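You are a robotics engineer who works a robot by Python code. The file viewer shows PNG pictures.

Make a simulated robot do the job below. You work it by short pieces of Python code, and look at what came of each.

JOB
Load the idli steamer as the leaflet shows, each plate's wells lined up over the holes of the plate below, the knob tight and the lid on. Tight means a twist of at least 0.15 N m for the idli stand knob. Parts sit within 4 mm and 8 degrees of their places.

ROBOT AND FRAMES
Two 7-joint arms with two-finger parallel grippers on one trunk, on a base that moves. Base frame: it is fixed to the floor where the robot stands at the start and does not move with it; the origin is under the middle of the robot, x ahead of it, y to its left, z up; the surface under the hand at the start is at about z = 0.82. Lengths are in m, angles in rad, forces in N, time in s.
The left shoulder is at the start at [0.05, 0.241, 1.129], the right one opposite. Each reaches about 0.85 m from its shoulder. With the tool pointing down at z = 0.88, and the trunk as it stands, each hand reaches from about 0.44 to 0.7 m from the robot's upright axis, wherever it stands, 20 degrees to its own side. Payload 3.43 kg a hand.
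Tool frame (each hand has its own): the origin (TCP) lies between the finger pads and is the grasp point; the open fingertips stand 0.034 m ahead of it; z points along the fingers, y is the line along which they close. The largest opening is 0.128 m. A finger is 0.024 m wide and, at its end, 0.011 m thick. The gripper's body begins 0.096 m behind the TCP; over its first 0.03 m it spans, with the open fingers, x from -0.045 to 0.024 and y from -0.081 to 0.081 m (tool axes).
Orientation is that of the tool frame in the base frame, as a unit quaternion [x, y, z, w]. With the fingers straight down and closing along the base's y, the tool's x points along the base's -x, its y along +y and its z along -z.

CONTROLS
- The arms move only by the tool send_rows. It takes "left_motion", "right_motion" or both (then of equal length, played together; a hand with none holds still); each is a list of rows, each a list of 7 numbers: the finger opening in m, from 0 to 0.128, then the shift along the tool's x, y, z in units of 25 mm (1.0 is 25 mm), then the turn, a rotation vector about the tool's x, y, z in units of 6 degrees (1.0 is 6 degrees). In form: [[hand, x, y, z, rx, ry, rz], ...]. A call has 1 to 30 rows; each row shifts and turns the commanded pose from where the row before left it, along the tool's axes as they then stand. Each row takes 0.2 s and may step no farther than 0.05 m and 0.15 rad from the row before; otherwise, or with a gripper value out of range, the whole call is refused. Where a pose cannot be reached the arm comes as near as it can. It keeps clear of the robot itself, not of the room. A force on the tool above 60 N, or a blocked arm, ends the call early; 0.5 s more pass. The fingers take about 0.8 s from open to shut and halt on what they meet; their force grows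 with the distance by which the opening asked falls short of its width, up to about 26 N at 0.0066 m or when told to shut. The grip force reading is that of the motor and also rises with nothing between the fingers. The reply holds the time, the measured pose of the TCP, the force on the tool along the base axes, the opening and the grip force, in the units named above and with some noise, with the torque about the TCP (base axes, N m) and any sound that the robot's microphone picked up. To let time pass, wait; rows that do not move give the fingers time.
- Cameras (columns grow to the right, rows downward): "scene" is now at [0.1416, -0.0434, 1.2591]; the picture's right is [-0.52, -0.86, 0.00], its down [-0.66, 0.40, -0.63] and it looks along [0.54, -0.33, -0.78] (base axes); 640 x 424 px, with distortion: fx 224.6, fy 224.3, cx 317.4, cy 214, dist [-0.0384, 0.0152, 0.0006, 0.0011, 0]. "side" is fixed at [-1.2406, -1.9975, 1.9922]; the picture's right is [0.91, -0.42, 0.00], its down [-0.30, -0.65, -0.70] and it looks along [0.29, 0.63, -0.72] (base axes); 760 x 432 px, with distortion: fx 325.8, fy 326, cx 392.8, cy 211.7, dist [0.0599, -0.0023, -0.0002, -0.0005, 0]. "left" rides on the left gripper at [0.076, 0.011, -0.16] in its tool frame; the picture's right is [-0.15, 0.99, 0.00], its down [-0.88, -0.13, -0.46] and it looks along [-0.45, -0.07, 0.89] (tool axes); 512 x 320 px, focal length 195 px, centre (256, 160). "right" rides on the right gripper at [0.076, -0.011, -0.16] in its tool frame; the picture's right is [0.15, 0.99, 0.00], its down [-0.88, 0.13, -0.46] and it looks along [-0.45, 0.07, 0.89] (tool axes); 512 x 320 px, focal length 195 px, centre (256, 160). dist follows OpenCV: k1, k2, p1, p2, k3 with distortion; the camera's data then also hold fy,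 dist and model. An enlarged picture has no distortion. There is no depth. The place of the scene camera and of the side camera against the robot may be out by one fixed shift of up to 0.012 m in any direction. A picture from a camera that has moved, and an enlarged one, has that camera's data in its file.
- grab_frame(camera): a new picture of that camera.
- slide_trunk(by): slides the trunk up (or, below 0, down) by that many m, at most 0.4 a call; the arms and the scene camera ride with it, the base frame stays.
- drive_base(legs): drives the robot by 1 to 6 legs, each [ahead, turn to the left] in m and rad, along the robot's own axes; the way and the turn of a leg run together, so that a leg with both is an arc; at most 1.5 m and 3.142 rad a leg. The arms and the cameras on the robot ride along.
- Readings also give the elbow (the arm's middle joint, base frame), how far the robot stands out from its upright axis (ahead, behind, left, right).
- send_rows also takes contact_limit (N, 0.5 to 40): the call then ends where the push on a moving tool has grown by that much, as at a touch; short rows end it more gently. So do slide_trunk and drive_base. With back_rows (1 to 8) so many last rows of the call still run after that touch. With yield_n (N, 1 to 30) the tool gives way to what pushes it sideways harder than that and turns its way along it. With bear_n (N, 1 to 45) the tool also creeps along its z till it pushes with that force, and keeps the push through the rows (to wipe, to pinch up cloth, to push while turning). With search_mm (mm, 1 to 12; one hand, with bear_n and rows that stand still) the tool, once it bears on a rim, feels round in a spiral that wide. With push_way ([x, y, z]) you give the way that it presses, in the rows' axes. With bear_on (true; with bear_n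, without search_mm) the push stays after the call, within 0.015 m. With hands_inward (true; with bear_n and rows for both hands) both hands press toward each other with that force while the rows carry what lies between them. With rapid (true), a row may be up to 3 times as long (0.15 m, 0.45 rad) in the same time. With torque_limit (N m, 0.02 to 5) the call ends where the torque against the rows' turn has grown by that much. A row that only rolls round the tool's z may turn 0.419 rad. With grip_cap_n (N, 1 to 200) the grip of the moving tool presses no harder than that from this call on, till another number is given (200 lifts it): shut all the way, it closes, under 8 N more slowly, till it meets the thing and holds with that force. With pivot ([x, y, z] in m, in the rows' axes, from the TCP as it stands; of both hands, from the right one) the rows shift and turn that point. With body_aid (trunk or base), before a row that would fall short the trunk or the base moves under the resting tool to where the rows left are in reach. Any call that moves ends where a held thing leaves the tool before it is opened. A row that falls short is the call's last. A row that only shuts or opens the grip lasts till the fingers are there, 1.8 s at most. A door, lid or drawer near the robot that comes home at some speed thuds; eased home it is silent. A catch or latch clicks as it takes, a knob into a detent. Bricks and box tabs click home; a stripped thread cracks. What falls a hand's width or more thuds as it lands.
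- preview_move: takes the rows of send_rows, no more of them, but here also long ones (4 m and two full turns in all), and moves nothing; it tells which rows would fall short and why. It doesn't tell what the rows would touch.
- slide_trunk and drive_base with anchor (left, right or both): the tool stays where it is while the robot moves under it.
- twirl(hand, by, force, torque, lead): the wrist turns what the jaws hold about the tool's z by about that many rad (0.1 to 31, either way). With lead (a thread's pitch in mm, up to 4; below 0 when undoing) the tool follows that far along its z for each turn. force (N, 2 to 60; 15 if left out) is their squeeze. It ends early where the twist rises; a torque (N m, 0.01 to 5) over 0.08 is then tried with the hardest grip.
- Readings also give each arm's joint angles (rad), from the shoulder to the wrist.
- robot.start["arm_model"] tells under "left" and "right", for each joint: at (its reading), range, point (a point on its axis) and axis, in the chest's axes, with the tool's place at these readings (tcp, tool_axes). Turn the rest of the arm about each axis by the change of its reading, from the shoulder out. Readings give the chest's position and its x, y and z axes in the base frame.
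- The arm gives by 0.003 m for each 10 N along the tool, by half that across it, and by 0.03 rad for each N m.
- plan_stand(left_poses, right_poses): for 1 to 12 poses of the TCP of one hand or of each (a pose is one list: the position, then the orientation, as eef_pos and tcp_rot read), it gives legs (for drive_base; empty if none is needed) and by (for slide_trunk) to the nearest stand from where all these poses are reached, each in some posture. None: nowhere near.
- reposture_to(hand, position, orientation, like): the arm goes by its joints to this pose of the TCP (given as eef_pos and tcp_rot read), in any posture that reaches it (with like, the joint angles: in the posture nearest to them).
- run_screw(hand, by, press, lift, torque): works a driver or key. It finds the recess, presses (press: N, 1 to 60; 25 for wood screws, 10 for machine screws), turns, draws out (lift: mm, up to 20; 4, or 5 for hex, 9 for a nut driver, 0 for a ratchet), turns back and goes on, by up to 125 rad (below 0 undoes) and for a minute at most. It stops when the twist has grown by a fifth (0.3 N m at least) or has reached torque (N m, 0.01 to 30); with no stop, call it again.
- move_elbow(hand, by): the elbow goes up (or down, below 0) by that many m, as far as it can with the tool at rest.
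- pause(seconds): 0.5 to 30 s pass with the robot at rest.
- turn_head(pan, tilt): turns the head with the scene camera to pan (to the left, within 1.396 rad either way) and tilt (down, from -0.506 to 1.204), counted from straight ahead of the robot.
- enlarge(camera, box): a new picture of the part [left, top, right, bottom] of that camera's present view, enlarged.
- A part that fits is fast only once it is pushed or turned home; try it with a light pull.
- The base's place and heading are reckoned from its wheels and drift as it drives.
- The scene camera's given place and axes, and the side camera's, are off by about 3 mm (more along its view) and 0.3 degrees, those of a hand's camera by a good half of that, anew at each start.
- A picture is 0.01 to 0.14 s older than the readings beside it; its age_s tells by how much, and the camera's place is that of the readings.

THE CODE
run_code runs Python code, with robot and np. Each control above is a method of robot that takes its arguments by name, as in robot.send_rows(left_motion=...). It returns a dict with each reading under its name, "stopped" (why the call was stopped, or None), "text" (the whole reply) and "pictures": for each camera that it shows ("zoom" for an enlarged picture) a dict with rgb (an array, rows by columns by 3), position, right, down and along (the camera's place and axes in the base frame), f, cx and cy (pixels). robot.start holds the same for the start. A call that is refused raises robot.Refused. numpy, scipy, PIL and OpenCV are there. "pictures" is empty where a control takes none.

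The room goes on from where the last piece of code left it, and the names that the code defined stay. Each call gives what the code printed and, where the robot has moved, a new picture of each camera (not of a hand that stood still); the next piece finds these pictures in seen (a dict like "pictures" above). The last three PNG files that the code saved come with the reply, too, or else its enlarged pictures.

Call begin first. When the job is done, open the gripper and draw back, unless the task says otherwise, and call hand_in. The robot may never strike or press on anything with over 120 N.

Request:
begin()

```text
The code runs in /workdir/runs/start0.
clock: 0.0
left_eef_pos: [0.3692, -0.0491, 1.1294]
left_tcp_rot: [0.0, 1.0, 0.0, 0.0]
left_ft_force: [0.3, 1.0, 0.6]
left_ft_torque: [0.01, -0.01, 0.04]
left_opening: 0.1278
left_finger_force: 0.0
left_joint angles: [1.941, 0.007, -1.223, 1.398, 1.901, -1.957, 1.52]
left_elbow: [0.3364, 0.2251, 1.2491]
right_eef_pos: [0.3425, -0.4364, 1.1949]
right_tcp_rot: [0.0, 1.0, 0.0, 0.0]
right_ft_force: [-0.4, 0.6, 0.7]
right_ft_torque: [-0.02, 0.02, 0.02]
right_opening: 0.1281
right_finger_force: 0.2
right_joint angles: [0.021, 2.239, 0.358, 1.552, 2.271, -1.883, 0.213]
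right_elbow: [0.0637, -0.4781, 1.3283]
trunk travel left (down, up): [-0.3, 0.101]
robot x, y, heading: [0.0012, 0.001, 0.001]
stands out: [0.415, 0.28, 0.298, 0.548]
chest position: [-0.0002, -0.0008, 1.1299]
chest axes: [[1.0, 0.0, 0.0], [0.0, 1.0, 0.0], [0.0, 0.0, 1.0]]
head pan, tilt: [-0.545, 0.888]
at 0 s; pictures: scene, right, left, side
```

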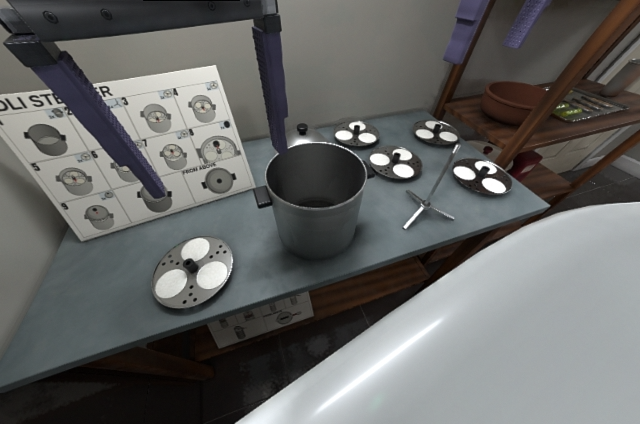

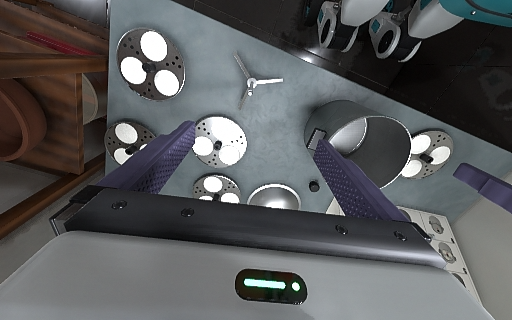

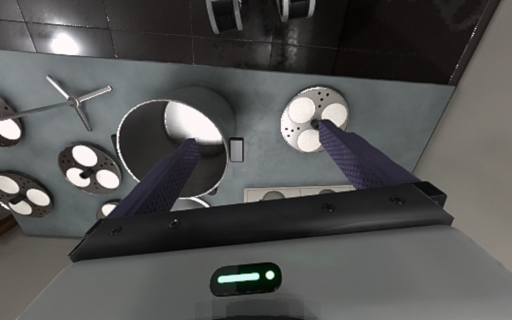

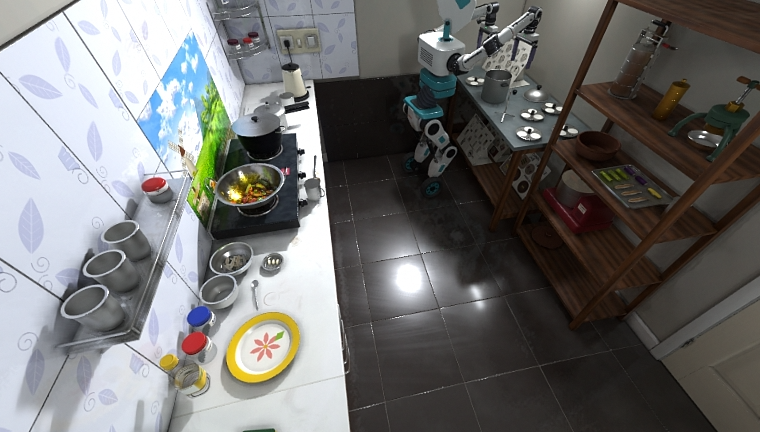

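```python
import numpy as np, cv2
from PIL import Image
print(robot.start.keys())
print(robot.start['arm_model'])
r=robot.enlarge(camera='scene', box=[0,50,260,250])
print(r['text'])
z=r['pictures']['zoom']
print({k:(v if k!='rgb' else v.shape) for k,v in z.items()})
Image.fromarray(z['rgb']).save('a.png')
r=robot.enlarge(camera='scene', box=[280,100,540,260])
Image.fromarray(r['pictures']['zoom']['rgb']).save('b.png')
```

```text
dict_keys(['stopped', 'text', 'clock', 'left_eef_pos', 'left_tcp_rot', 'left_ft_force', 'left_ft_torque', 'left_opening', 'left_finger_force', 'left_joint angles', 'left_elbow', 'right_eef_pos', 'right_tcp_rot', 'right_ft_force', 'right_ft_torque', 'right_opening', 'right_finger_force', 'right_joint angles', 'right_elbow', 'trunk travel left (down, up)', 'robot x, y, heading', 'stands out', 'chest position', 'chest axes', 'head pan, tilt', 'pictures', 'arm_model'])
{'left': {'at': [1.94011, 0.0075, -1.224, 1.39766, 1.90136, -1.95721, 1.52105], 'range': [[-1.15192, 2.96706], [-0.40143, 2.56563], [-2.56563, 2.56563], [0.03491, 2.51327], [-2.86234, 2.86234], [-2.00713, 2.00713], [-3.00197, 3.00197]], 'point': [[0.05, 0.1768, 0.0], [0.05, 0.2412, 0.0], [0.1367, 0.2418, 0.0336], [0.3368, 0.2247, 0.1183], [0.36, 0.1392, 0.1605], [0.3694, -0.0495, 0.2374], [0.3694, -0.0495, 0.1824]], 'axis': [[0.0, -1.0, 0.0], [-0.361, 0.0, 0.9326], [-0.9325, -0.0075, -0.361], [0.3419, -0.3399, -0.8761], [-0.0462, 0.9251, -0.3769], [-0.9988, -0.0499, 0.0001], [0.0001, 0.0001, 1.0]], 'slides': [False, False, False, False, False, False, False], 'tcp': [0.3694, -0.0495, 0.0014], 'tool_axes': [[-1.0, -0.0001, 0.0001], [-0.0001, 1.0, -0.0001], [-0.0001, -0.0001, -1.0]]}, 'right': {'at': [0.02164, 2.23856, 0.35709, 1.55073, 2.27067, -1.88269, 0.21241], 'range': [[-1.15192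, 2.96706], [-0.40143, 2.56563], [-2.56563, 2.56563], [0.03491, 2.51327], [-2.86234, 2.86234], [-2.00713, 2.00713], [-3.00197, 3.00197]], 'point': [[0.05, -0.1767, 0.0], [0.05, -0.2411, 0.0], [0.0488, -0.3142, 0.0576], [0.0645, -0.4803, 0.1978], [0.1531, -0.4768, 0.2395], [0.3429, -0.4359, 0.3022], [0.3429, -0.4359, 0.2472]], 'axis': [[0.0, -1.0, 0.0], [-0.9998, 0.0, -0.0216], [-0.0134, -0.7853, 0.619], [-0.3653, 0.5801, 0.728], [0.9303, 0.2006, 0.307], [0.2108, -0.9775, 0.0], [0.0001, 0.0, -1.0]], 'slides': [False, False, False, False, False, False, False], 'tcp': [0.3429, -0.4358, 0.0662], 'tool_axes': [[-1.0, 0.0, -0.0001], [0.0, 1.0, 0.0], [0.0001, 0.0, -1.0]]}}
2.05 times; it has an f, cx and cy of its own
{'position': array([ 0.1416, -0.0434,  1.2591]), 'right': array([-0.5181, -0.8553,  0.    ]), 'down': array([-0.6636,  0.4019, -0.6309]), 'along': array([ 0.5397, -0.3269, -0.7758]), 'f': 461.1, 'cx': 684.5, 'cy': 346.9, 'age_s': 0.014, 'rgb': (422, 640, 3)}
at 0 s; pictures: a.png, b.png
```

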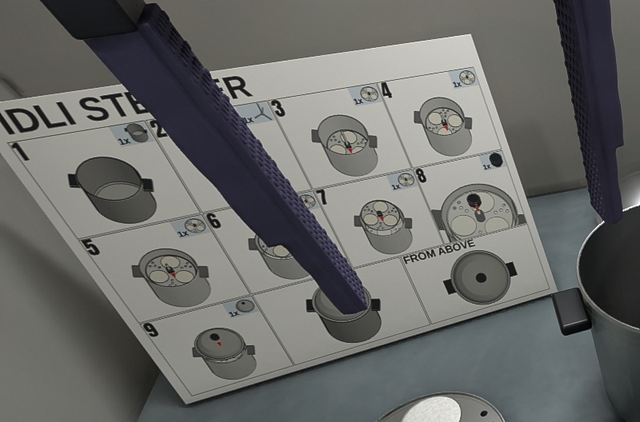

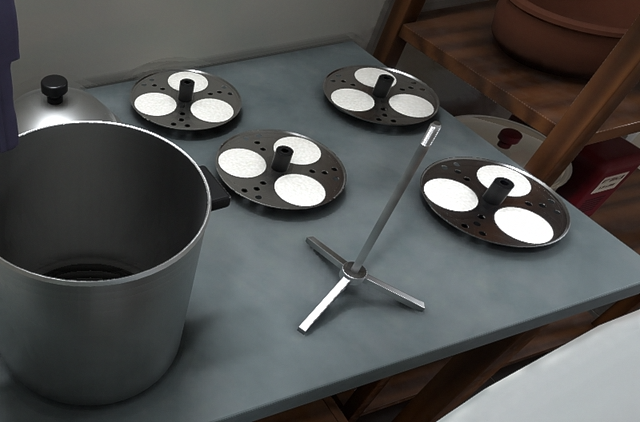

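```python
from scipy.spatial.transform import Rotation as Rot
import time
ST=dict(robot.start)
def upd(r):
    for k,v in r.items():
        if k not in('pictures','text'): ST[k]=v
    return r
def ray(p,u,v):
    fx=p['f']; fy=p.get('fy',fx)
    if 'dist' in p and p['dist'] is not None:
        K=np.array([[fx,0,p['cx']],[0,fy,p['cy']],[0,0,1.]])
        xy=cv2.undistortPointsIter(np.array([[[u,v]]],float),K,np.array(p['dist'],float),None,None,(3,50,1e-9))[0,0]
    else:
        xy=np.array([(u-p['cx'])/fx,(v-p['cy'])/fy])
    d=np.array(p['along'])+xy[0]*np.array(p['right'])+xy[1]*np.array(p['down'])
    return np.array(p['position'],float),d/np.linalg.norm(d)
def onz(p,u,v,z):
    o,d=ray(p,u,v); return o+d*(z-o[2])/d[2]
def proj(p,P):
    P=np.atleast_2d(P)-np.array(p['position'])
    c=np.stack([P@np.array(p['right']),P@np.array(p['down']),P@np.array(p['along'])],1)
    x=c[:,0]/c[:,2]; y=c[:,1]/c[:,2]
    if 'dist' in p and p['dist'] is not None:
        k1,k2,p1,p2,k3=p['dist']; r2=x*x+y*y; g=1+k1*r2+k2*r2**2+k3*r2**3
        x,y=x*g+2*p1*x*y+p2*(r2+2*x*x), y*g+p1*(r2+2*y*y)+2*p2*x*y
    return np.stack([p['cx']+p['f']*x,p['cy']+p.get('fy',p['f'])*y],1)
def tri(rays):
    A=np.zeros((3,3));b=np.zeros(3)
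    for o,d in rays:
        M=np.eye(3)-np.outer(d,d);A+=M;b+=M@o
    X=np.linalg.solve(A,b)
    return X,[np.linalg.norm(np.cross(X-o,d)) for o,d in rays]
P0=robot.start['pictures']
for k in P0: print(k,{a:b for a,b in P0[k].items() if a!='rgb'})
s=P0['scene']
for n,uv in dict(leafBL=(80,240),leafBR=(256,187),pl1=(192,272),pl2=(396,163),pl3=(482,177),pl4=(437,131),pl5=(357,133),stand=(426,204),tFL=(0,392),tFR=(550,207),tBR=(422,110)).items():
    print(n,onz(s,*uv,0.82).round(3))
print(tri([ray(s,426,204),ray(P0['right'],252,83),ray(P0['left'],75,102)]))
print(tri([ray(s,458,146),ray(P0['right'],240,108)]))
for k in ['left','right']:
    Image.fromarray(cv2.resize(P0[k]['rgb'],None,fx=2.5,fy=2.5,interpolation=cv2.INTER_CUBIC)).save(k+'.png')
```

```text
scene {'position': array([ 0.1416, -0.0434,  1.2591]), 'right': array([-0.5181, -0.8553,  0.    ]), 'down': array([-0.6636,  0.4019, -0.6309]), 'along': array([ 0.5397, -0.3269, -0.7758]), 'f': 224.6, 'cx': 317.4, 'cy': 214.0, 'fy': 224.3, 'dist': array([-0.0384,  0.0152,  0.0006,  0.0011,  0.    ]), 'model': 'radial', 'age_s': 0.014}
right {'position': array([ 0.2669, -0.4478,  1.3528]), 'right': array([-0.1455,  0.9893,  0.0019]), 'down': array([0.8812, 0.1287, 0.4549]), 'along': array([ 0.4498,  0.0678, -0.8906]), 'f': 195.0, 'cx': 256.0, 'cy': 160.0, 'age_s': 0.026}
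left {'position': array([ 0.2945, -0.0383,  1.2903]), 'right': array([ 1.469e-01,  9.891e-01, -1.000e-04]), 'down': array([ 0.8796, -0.1306,  0.4574]), 'along': array([ 0.4525, -0.0672, -0.8892]), 'f': 195.0, 'cx': 256.0, 'cy': 160.0, 'age_s': 0.025}
side {'position': array([-1.2406, -1.9975,  1.9922]), 'right': array([ 0.9079, -0.4191,  0.    ]), 'down': array([-0.2997, -0.6493, -0.699 ]), 'along': array([ 0.2929,  0.6346, -0.7152]), 'f': 325.8, 'cx': 392.8, 'cy': 211.7, 'fy': 326.0, 'dist': array([ 0.0599, -0.0023, -0.0002, -0.0005,  0.    ]), 'model': 'radial', 'age_s': 0.031}
leafBL [0.67  0.292 0.82 ]
leafBR [ 0.62  -0.132  0.82 ]
pl1 [0.449 0.079 0.82 ]
pl2 [ 0.496 -0.544  0.82 ]
pl3 [ 0.316 -0.719  0.82 ]
pl4 [ 0.557 -0.808  0.82 ]
pl5 [ 0.695 -0.545  0.82 ]
stand [ 0.328 -0.491  0.82 ]
tFL [0.399 0.37  0.82 ]
tFR [ 0.149 -0.767  0.82 ]
tBR [ 0.698 -0.886  0.82 ]
(array([ 0.31562305, -0.44994633,  0.85214536]), [np.float64(0.006281668968835218), np.float64(0.0006724163237956047), np.float64(0.005751025138166533)])
(array([ 0.33148631, -0.46712381,  1.01145352]), [np.float64(0.012079355022381118), np.float64(0.01207935502238122)])
at 0 s; pictures: left.png, right.png
```

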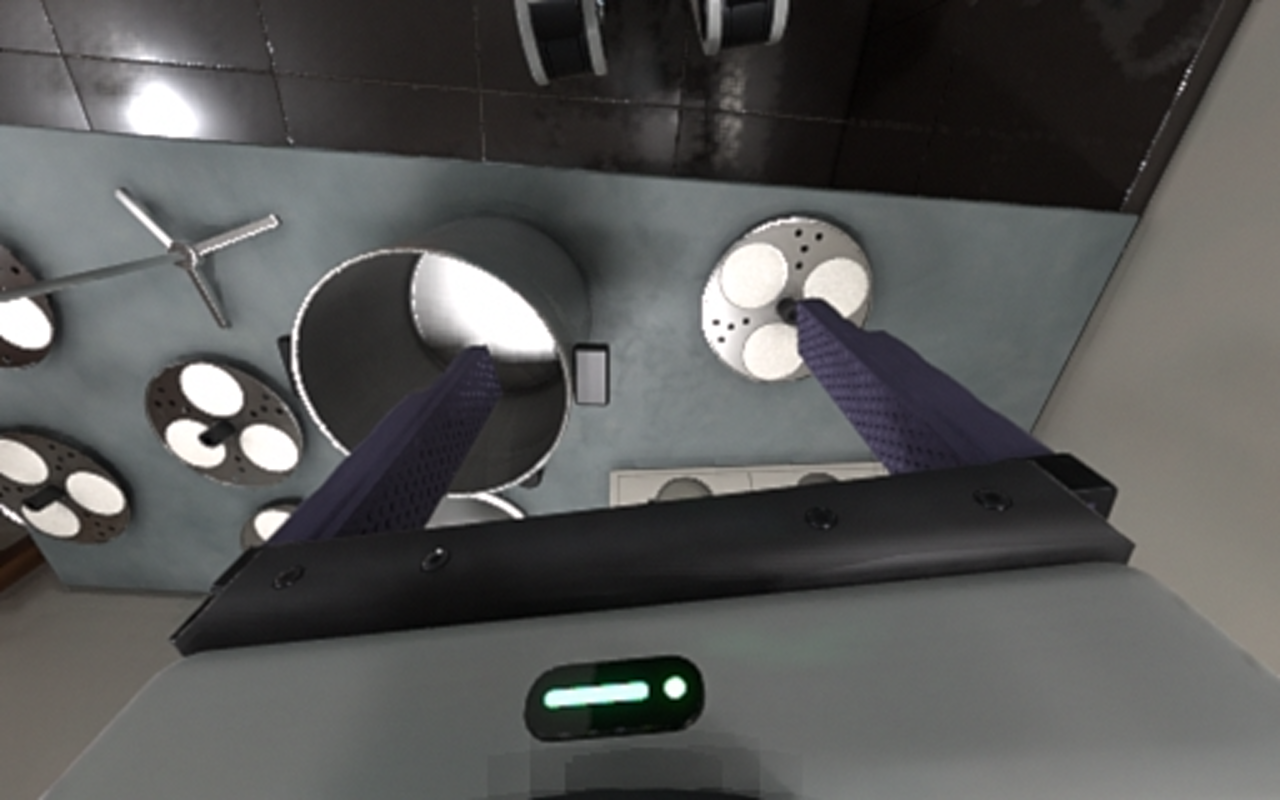

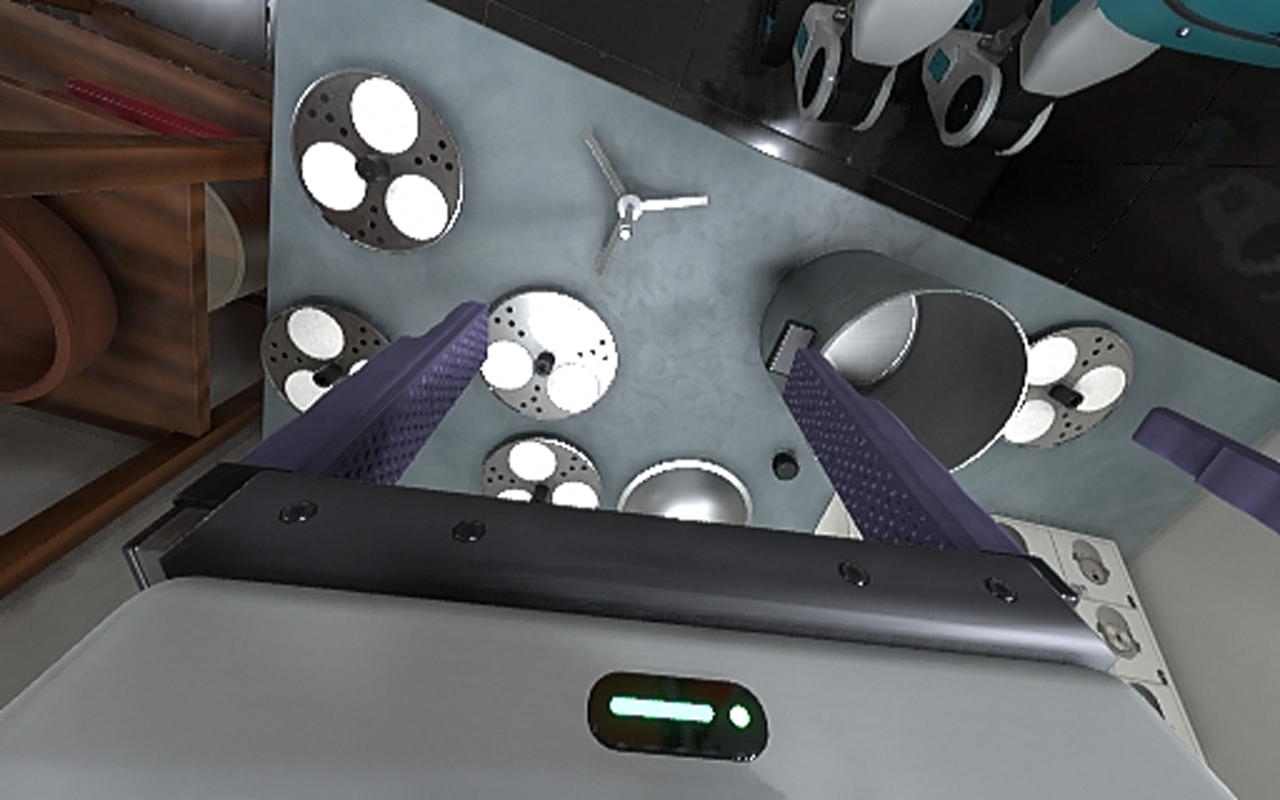

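```python
L=P0['left'];Rr=P0['right']
for uv in [(455,85),(413,172),(0,50)]: print(onz(L,*uv,0.82).round(3))
for uv in [(110,0),(105,175),(170,0),(512,157)]: print(onz(Rr,*uv,0.82).round(3))
print('knob',onz(Rr,314,186,0.84),'lid',onz(Rr,274,205,0.83))
print('wall floor',onz(L,455,85,0.0),onz(L,490,0,0.0))
CMD={h:(np.array(ST[h+'_eef_pos']),Rot.from_quat(ST[h+'_tcp_rot'])) for h in('left','right')}
GR={'left':0.128,'right':0.128}
RD=Rot.from_quat([0,1,0,0])
def Rz(deg): return Rot.from_euler('z',deg,degrees=True)
def down(yaw): return Rz(yaw)*RD
def pose(h): return np.array(ST[h+'_eef_pos']),Rot.from_quat(ST[h+'_tcp_rot'])
def mkrows(p0,R0,p1,R1,g,step=0.03,rstep=0.12,n=None):
    p0=np.array(p0,float);p1=np.array(p1,float)
    rv=(R0.inv()*R1).as_rotvec()
    if n is None: n=max(1,int(np.ceil(max(np.linalg.norm(p1-p0)/step,np.linalg.norm(rv)/rstep))))
    rows=[];R=R0
    for i in range(n):
        d=R.inv().apply((p1-p0)/n)
        rows.append([float(g),*map(float,d/0.025),*map(float,rv/n/np.radians(6))])
        R=R*Rot.from_rotvec(rv/n)
    return rows
def brief(r,h):
    p,R=pose(h)
    x=R.apply([1,0,0]);z=R.apply([0,0,1])
    yaw=np.degrees(np.arctan2(-x[1],-x[0]))
    print(h,'p',p.round(4),'yaw %.1f'%yaw,'z',z.round(3),'F',ST[h+'_ft_force'],'T',ST[h+'_ft_torque'],'op',ST[h+'_opening'],'gf',ST[h+'_finger_force'],'stop',r.get('stopped'),'t',ST['clock'])
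    for l in r['text'].split('\n'):
        if not any(l.startswith(k) for k in ('clock','left_','right_','trunk travel','robot x','stands out','chest','head pan')): print('   >',l)
r=robot.preview_move(left_motion=mkrows(*pose('left'),[0.33,0.2,1.25],down(0),0.128))
print(r['text'])
```

```text
[0.411 0.4   0.82 ]
[0.636 0.356 0.82 ]
[ 0.198 -0.568  0.82 ]
[ 0.198 -0.776  0.82 ]
[ 0.659 -0.876  0.82 ]
[ 0.179 -0.648  0.82 ]
[0.413 0.364 0.82 ]
knob [ 0.59089517 -0.21333542  0.84      ] lid [ 0.69270458 -0.32211996  0.83      ]
wall floor [0.61440938 1.16381164 0.        ] [0.19966977 1.21349005 0.        ]
every row is in reach
at 0 s; pictures: scene, side
```

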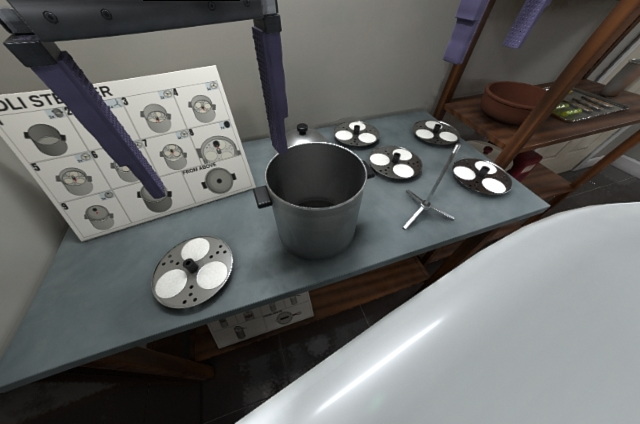

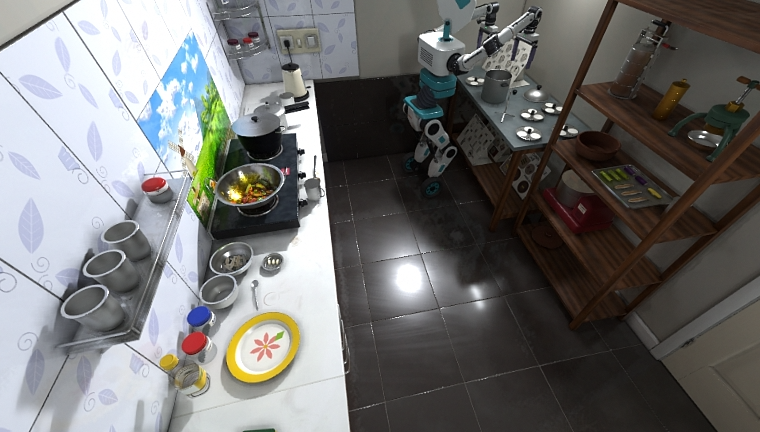

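```python
def move(h,p,R=None,g=None,step=0.03,rstep=0.12,n=None,hold=0,quiet=False,frm=None,**kw):
    p0,R0=frm if frm is not None else pose(h)
    if R is None: R=R0
    if g is None: g=GR[h]
    GR[h]=g
    rows=mkrows(p0,R0,p,R,g,step,rstep,n)+[[float(g),0,0,0,0,0,0]]*hold
    while rows:
        r=upd(robot.send_rows(**{h+'_motion':rows[:30]},**kw)); rows=rows[30:]
        if r['stopped']: break
    if not quiet: brief(r,h)
    return r
r=move('left',[0.33,0.25,1.25],down(0))
print(r['text'])
r=upd(robot.turn_head(pan=0.15,tilt=0.6))
s=robot.grab_frame(camera='scene')['pictures']['scene']
print(proj(s,[[0.67,0.292,0.82],[0.62,-0.132,0.82]]))
```

```text
left p [0.3344 0.2024 1.2316] yaw -0.1 z [-0.    -0.004 -1.   ] F [0.2, 1.0, 1.1] T [-0.01, 0.01, 0.0] op 0.1278 gf 0.0 stop stopped in row 11 (left hand): the arm was blocked; the commanded pose is now the measured one t 2.6
   > left joints allow a turn about the tool's z of: [4.014, -2.269]
   > the left forearm leant on something, up to 22 N
   > stops so far: 1
   > stopped in row 11 (left hand): the arm was blocked; the commanded pose is now the measured one
clock: 2.6
left_eef_pos: [0.3344, 0.2024, 1.2316]
left_tcp_rot: [0.001, 1.0, -0.002, 0.0]
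left_ft_force: [0.2, 1.0, 1.1]
left_ft_torque: [-0.01, 0.01, 0.0]
left_opening: 0.1278
left_finger_force: 0.0
left_joint angles: [2.525, 0.723, -1.686, 1.646, 2.367, -2.002, 1.065]
left_elbow: [0.193, 0.4303, 1.329]
right_eef_pos: [0.3433, -0.4377, 1.1943]
right_tcp_rot: [0.0, 1.0, 0.001, 0.0]
right_ft_force: [0.0, -0.4, -0.2]
right_ft_torque: [0.01, 0.03, -0.02]
right_opening: 0.1281
right_finger_force: 0.0
right_joint angles: [0.023, 2.238, 0.356, 1.552, 2.271, -1.881, 0.213]
right_elbow: [0.0637, -0.4781, 1.3283]
left joints allow a turn about the tool's z of: [4.014, -2.269]
the left forearm leant on something, up to 22 N
trunk travel left (down, up): [-0.3, 0.101]
robot x, y, heading: [0.0012, 0.001, 0.001]
stands out: [0.388, 0.28, 0.495, 0.549]
chest position: [-0.0005, -0.0016, 1.1293]
chest axes: [[1.0, 0.0, 0.0001], [0.0, 1.0, 0.001], [-0.0001, -0.001, 1.0]]
head pan, tilt: [-0.545, 0.888]
stops so far: 1
stopped in row 11 (left hand): the arm was blocked; the commanded pose is now the measured one
[[254.34041981 239.48316723]
 [394.54261309 266.29837761]]
at 4 s; pictures: scene, left, side
```

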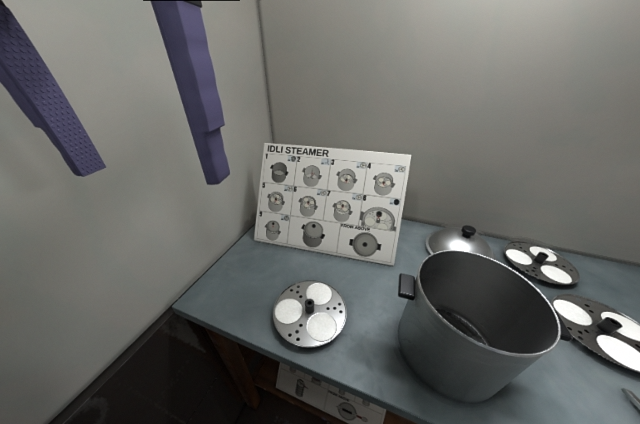

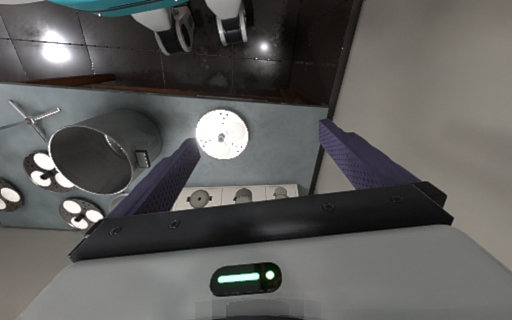

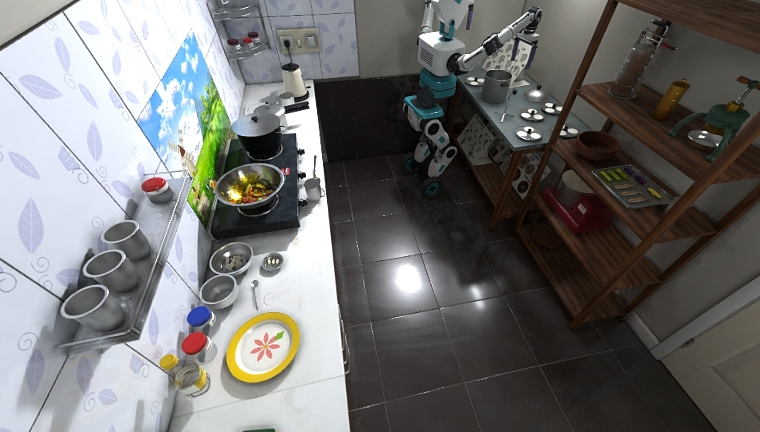

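```python
r=move('left',[0.34,0.13,1.23],down(0),step=0.02)
print(ST['left_elbow'],ST['stands out'])
def zoom(cam,box,name=None):
    r=robot.enlarge(camera=cam,box=[float(b) for b in box]); z=r['pictures']['zoom']
    if name: Image.fromarray(z['rgb']).save(name)
    return z
zoom('scene',[245,135,420,270],'a.png')
zoom('scene',[255,148,335,215],'b.png')
zoom('scene',[325,155,412,235],'c.png')
```

```text
left p [0.3399 0.1319 1.2303] yaw 0.1 z [-0.002 -0.    -1.   ] F [0.4, -0.2, -0.1] T [-0.01, 0.02, -0.01] op 0.1278 gf 0.2 stop None t 5.4
   > left joints allow a turn about the tool's z of: [4.189, -2.269]
   > the left forearm leant on something, up to 4 N
   > stops so far: 1
[0.2198, 0.3799, 1.3552] [0.388, 0.28, 0.445, 0.548]
at 5 s; pictures: scene, left, side, a.png, b.png, c.png
```

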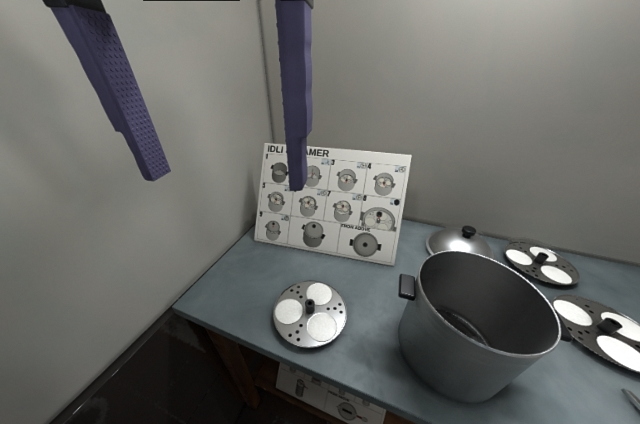

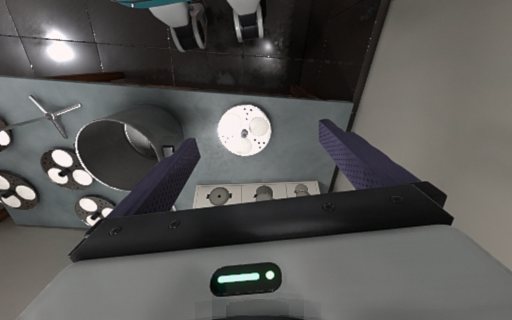

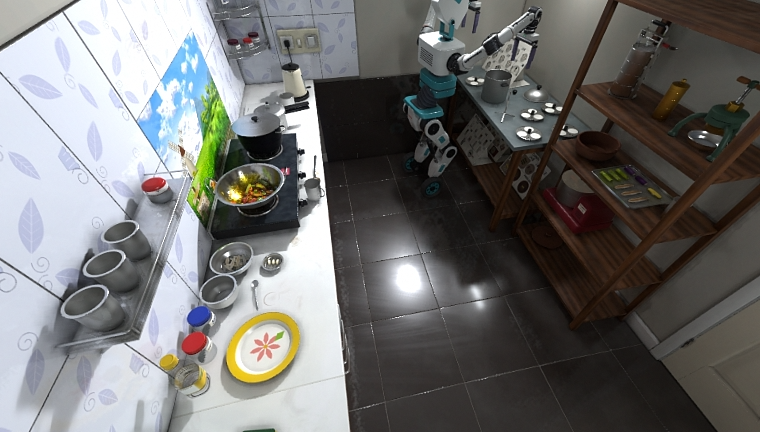

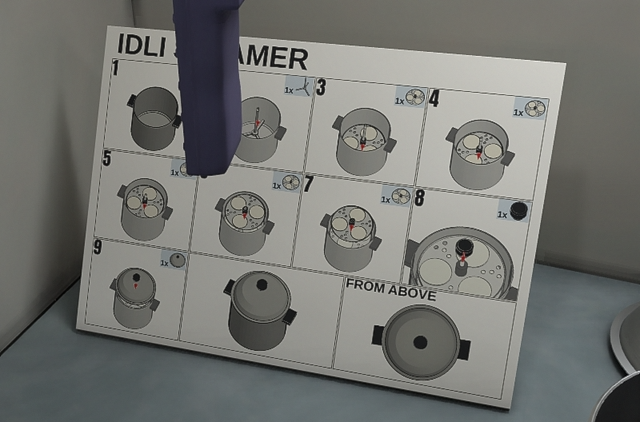

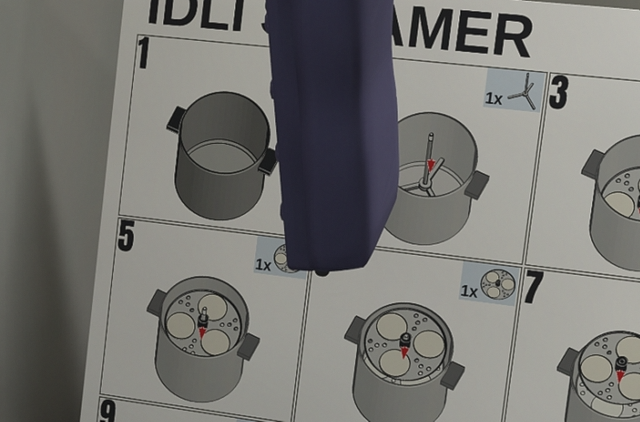

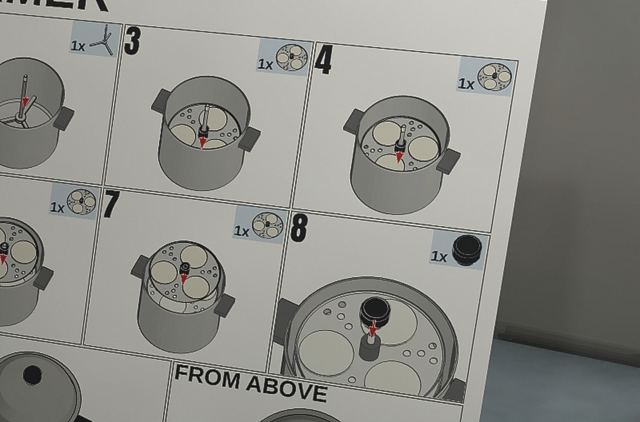

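```python
r=move('left',[0.34,0.12,1.23],down(0),g=0.02,step=0.02,hold=3)
ims=[]
for box in [[258,152,328,198],[326,156,406,209],[254,182,326,230],[322,190,404,244]]:
    ims.append(zoom('scene',box))
    print(ims[-1]['rgb'].shape,ims[-1]['f'])
def grid(ims,name,cols=2):
    a=[i['rgb'] if isinstance(i,dict) else i for i in ims]
    h=max(x.shape[0] for x in a);w=max(x.shape[1] for x in a)
    rows=(len(a)+cols-1)//cols
    G=np.zeros((rows*h,cols*w,3),np.uint8)
    for k,x in enumerate(a): G[(k//cols)*h:(k//cols)*h+x.shape[0],(k%cols)*w:(k%cols)*w+x.shape[1]]=x
    Image.fromarray(G).save(name)
grid(ims,'a.png')
LEAF=zoom('scene',[245,135,420,270],'b.png')
```

```text
left p [0.339  0.1191 1.2292] yaw -0.2 z [ 0.     0.002 -1.   ] F [0.3, -0.2, -0.7] T [0.0, -0.01, 0.0] op 0.0199 gf 0.1 stop None t 6.7
   > left joints allow a turn about the tool's z of: [4.189, -2.269]
   > stops so far: 1
(422, 640, 3) 2039.4
(422, 640, 3) 1772.6
(422, 640, 3) 1965.5
(422, 640, 3) 1743.4
at 7 s; pictures: scene, left, side, a.png, b.png
```

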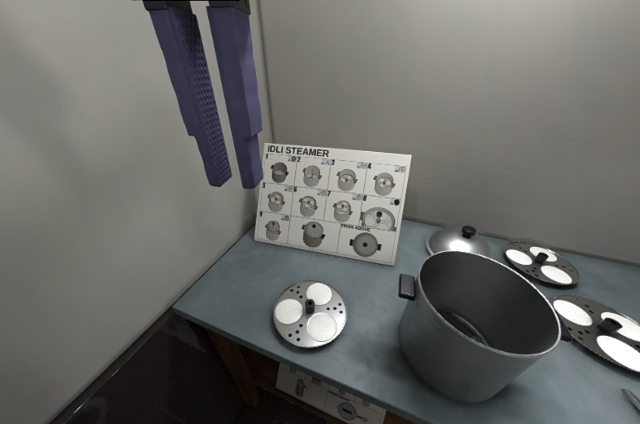

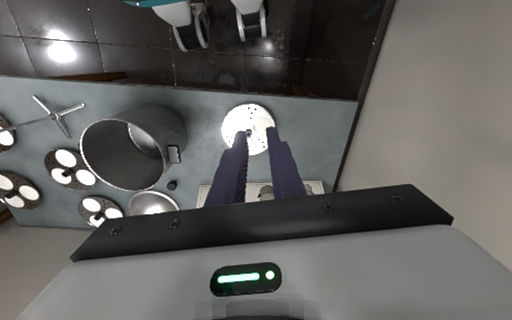

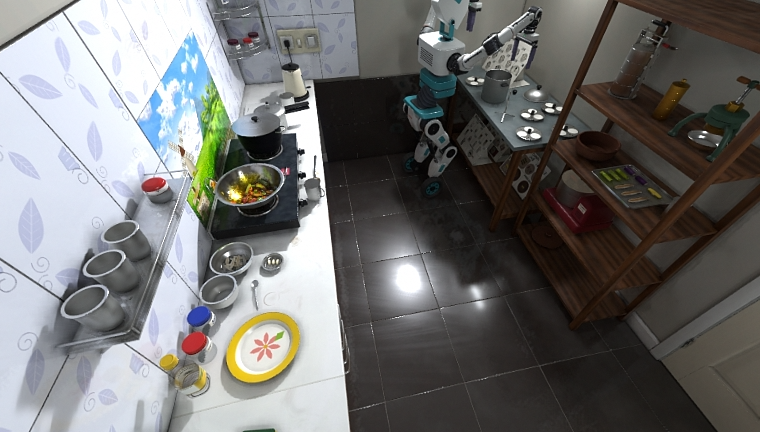

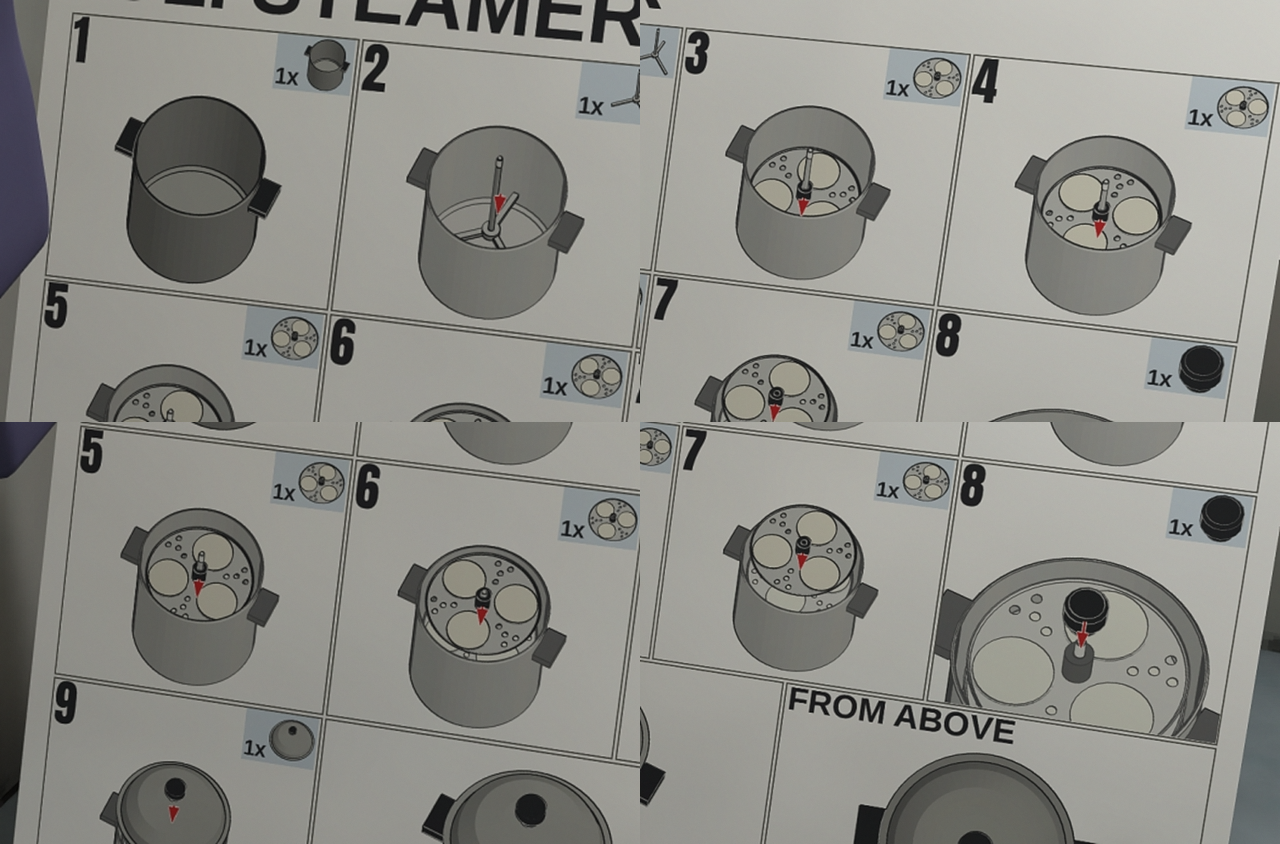

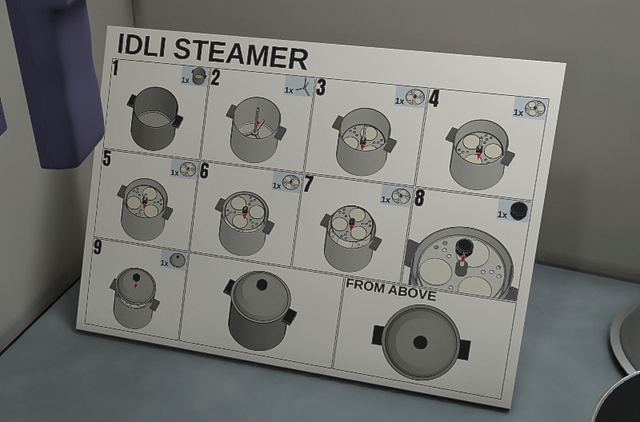

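```python
cs=[(107,26),(566,63),(511,408),(77,329)]
rs=[ray(LEAF,*c) for c in cs]
# parallelogram solve
A=np.stack([rs[0][1],-rs[1][1],rs[2][1]],1); t=np.linalg.solve(A,rs[3][1]); t=np.append(t,1)
X=np.array([rs[i][1]*t[i] for i in range(4)]); sc=(0.82-rs[0][0][2])/X[3][2]; X=X*sc+rs[0][0]
print(X.round(3),np.linalg.norm(X[1]-X[0]),np.linalg.norm(X[3]-X[0]))
LEAFX=X
W=np.linalg.norm(X[1]-X[0]);H=np.linalg.norm(X[3]-X[0])
def rectleaf(z,u0,v0,u1,v1,px=4000):
    us=np.arange(u0*W,u1*W,1/px)/W; vs=np.arange(v0*H,v1*H,1/px)/H
    U,V=np.meshgrid(us,vs); P=X[0]+U[...,None]*(X[1]-X[0])+V[...,None]*(X[3]-X[0])
    uv=proj(z,P.reshape(-1,3)).reshape(*U.shape,2).astype(np.float32)
    return cv2.remap(z['rgb'],uv[...,0],uv[...,1],cv2.INTER_CUBIC)
out=[]
for (u0,v0) in [(0.255,0.11),(0.5,0.11),(0.74,0.11),(0.02,0.40),(0.255,0.40),(0.5,0.40)]:
    c=proj(s,[X[0]+(u0+0.12)*(X[1]-X[0])+(v0+0.145)*(X[3]-X[0])])[0]
    z=zoom('scene',[c[0]-30,c[1]-20,c[0]+30,c[1]+20])
    out.append(rectleaf(z,u0,v0,u0+0.245,v0+0.29,5000))
print(out[0].shape)
grid(out,'a.png',3)
```

```text
[[ 0.817  0.276  1.082]
 [ 0.772 -0.145  1.083]
 [ 0.622 -0.13   0.821]
 [ 0.667  0.291  0.82 ]] 0.4238413996770908 0.30228994868245135
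(439, 520, 3)
at 7 s; pictures: a.png
```

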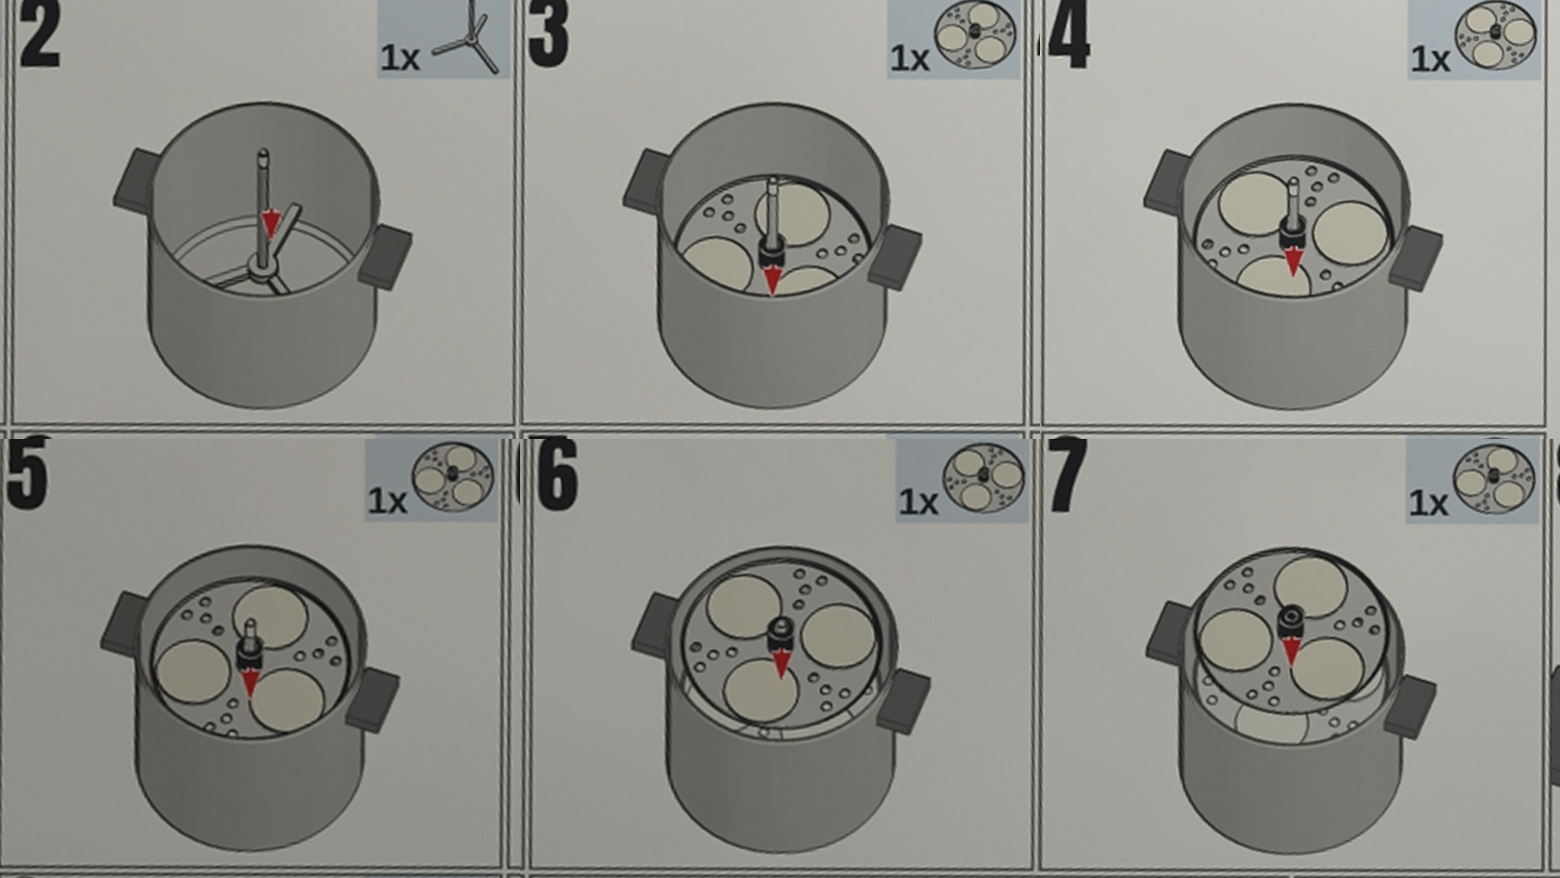

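```python
zoom('side',[385,0,625,220],'a.png')
r=upd(robot.turn_head(pan=-0.75,tilt=0.8))
S1=robot.grab_frame(camera='scene')['pictures']['scene']
print(proj(S1,[[0.42,-0.19,0.9],[0.32,-0.46,0.9]]))
c=proj(S1,[[0.42,-0.19,0.92]])[0]
ZP=zoom('scene',[c[0]-110,c[1]-75,c[0]+110,c[1]+75],'b.png')
c=proj(S1,[[0.32,-0.46,0.9]])[0]
ZS=zoom('scene',[c[0]-80,c[1]-55,c[0]+80,c[1]+55],'c.png')
```

```text
[[270.0299796  234.90394839]
 [385.40949538 199.50891955]]
at 8 s; pictures: scene, side, a.png, b.png, c.png
```

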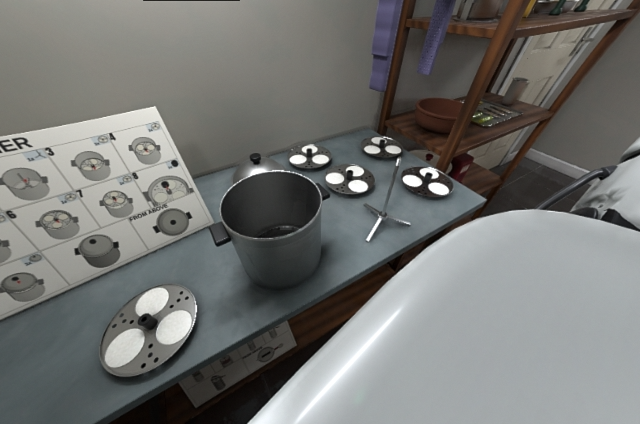

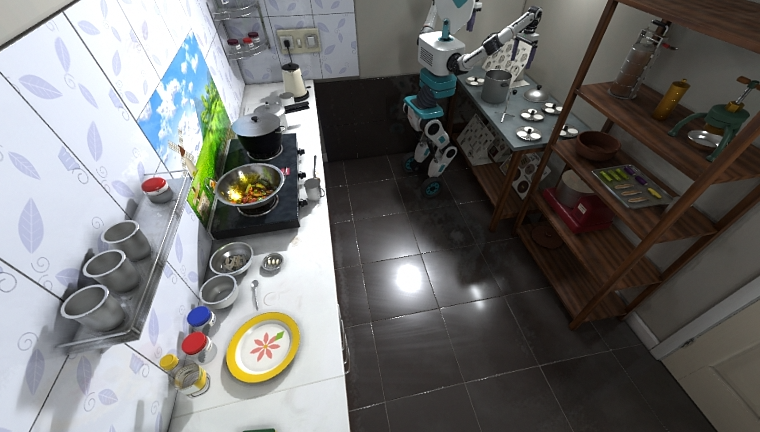

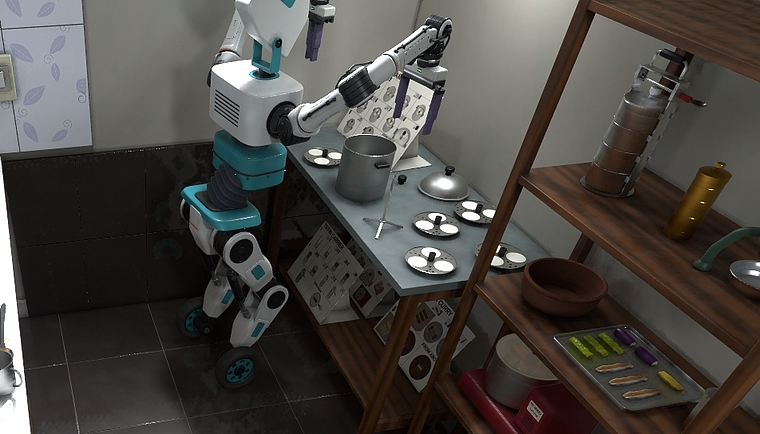

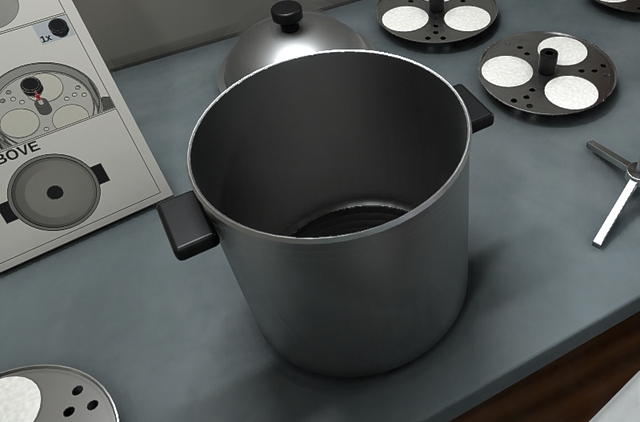

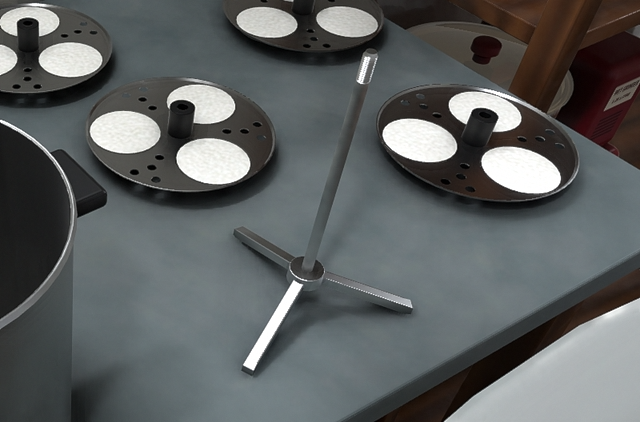

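```python
ZRS=zoom('right',[205,40,305,125],'a.png')
ZRP=zoom('right',[290,85,430,200],'b.png')
ZLP=zoom('left',[65,95,200,200],'c.png')
```

```text
at 8 s; pictures: a.png, b.png, c.png
```

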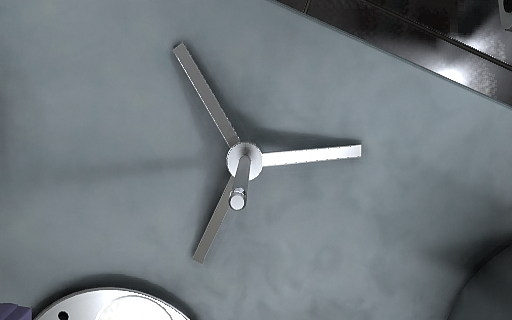

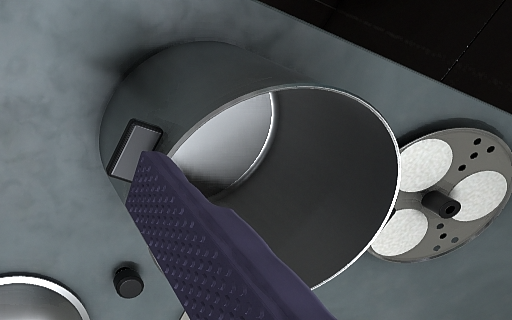

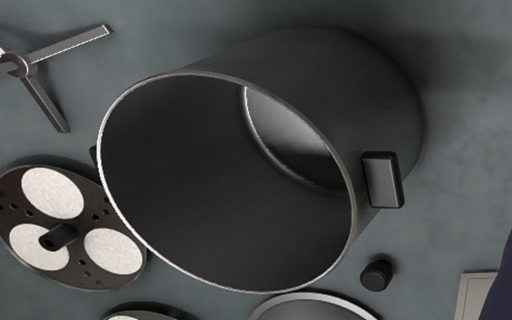

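```python
from scipy.optimize import least_squares
def fitcirc(views,x0):
    def res(x):
        o=[]
        for p,pts in views:
            for u,v in pts:
                P=onz(p,u,v,x[2]); o.append(np.hypot(P[0]-x[0],P[1]-x[1])-x[3])
        return o
    f=least_squares(res,x0); return f.x.round(4),np.std(f.fun).round(5)
def fitcz(p,pts,z):
    P=np.array([onz(p,u,v,z)[:2] for u,v in pts])
    A=np.c_[2*P,np.ones(len(P))]; c=np.linalg.lstsq(A,(P**2).sum(1),rcond=None)[0]
    return c[:2].round(4),np.sqrt(c[2]+c[0]**2+c[1]**2).round(4)
vR=(ZRP,[(300,86),(350,94),(385,124),(399,175),(385,222),(345,266),(240,98),(200,122)])
vL=(ZLP,[(99,148),(120,97),(180,73),(260,89),(330,145),(354,205),(335,263),(265,292),(180,268),(120,212)])
vS=(ZP,[(189,158),(215,99),(270,64),(340,50),(420,63),(460,98),(471,132),(450,183),(390,227),(315,239),(240,226),(200,192)])
print(fitcirc([vR,vL],[0.42,-0.19,1.0,0.1]))
print(fitcirc([vR,vL,vS],[0.42,-0.19,1.0,0.1]))
for v in (vR,vL,vS): print(fitcz(*v,1.0))
print('rod top',tri([ray(ZRS,237,202),ray(ZS,371,52)]))
print('leg a',tri([ray(ZRS,361,151),ray(ZS,247,369),ray(ZLP,107,28)]))
print('leg b',tri([ray(ZRS,177,47),ray(ZS,411,303)]))
print('leg c',tri([ray(ZRS,198,262),ray(ZS,237,228),ray(ZLP,63,131)]))
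print('hub',tri([ray(ZRS,245,162),ray(ZS,306,268)]))
print('knob',tri([ray(ZRP,129,286),ray(ZLP,373,279)]))
print('pl2 hub',tri([ray(ZS,182,105),ray(ZLP,47,243)]))
```

```text
(array([ 0.4147, -0.1969,  0.992 ,  0.091 ]), np.float64(0.00061))
(array([ 0.4139, -0.2006,  0.9942,  0.0909]), np.float64(0.00367))
(array([ 0.4117, -0.2028]), np.float64(0.0896))
(array([ 0.4119, -0.1903]), np.float64(0.089))
(array([ 0.4077, -0.2034]), np.float64(0.0892))
rod top (array([ 0.3137158 , -0.45043019,  1.02532723]), [np.float64(0.0019667615823572987), np.float64(0.001966761582357277)])
leg a (array([ 0.29998334, -0.37490084,  0.82555339]), [np.float64(0.001657203854032715), np.float64(0.004885692019066097), np.float64(0.0038025425735181517)])
leg b (array([ 0.25676834, -0.50080838,  0.83397873]), [np.float64(0.0021223693779645744), np.float64(0.002122369377964569)])
leg c (array([ 0.38834475, -0.47430445,  0.82644501]), [np.float64(0.0020383225324848977), np.float64(0.00509451406348433), np.float64(0.004060703466465293)])
hub (array([ 0.31379148, -0.44988166,  0.86137138]), [np.float64(0.0020791325111141996), np.float64(0.0020791325111142937)])
knob (array([ 0.59603728, -0.21107223,  0.84369555]), [np.float64(0.00021155239931155834), np.float64(0.00021155239931162467)])
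pl2 hub (array([ 0.49759954, -0.53663762,  0.85171874]), [np.float64(0.0034560036667840278), np.float64(0.003456003666784069)])
at 8 s; pictures: none, as the robot has not moved
```

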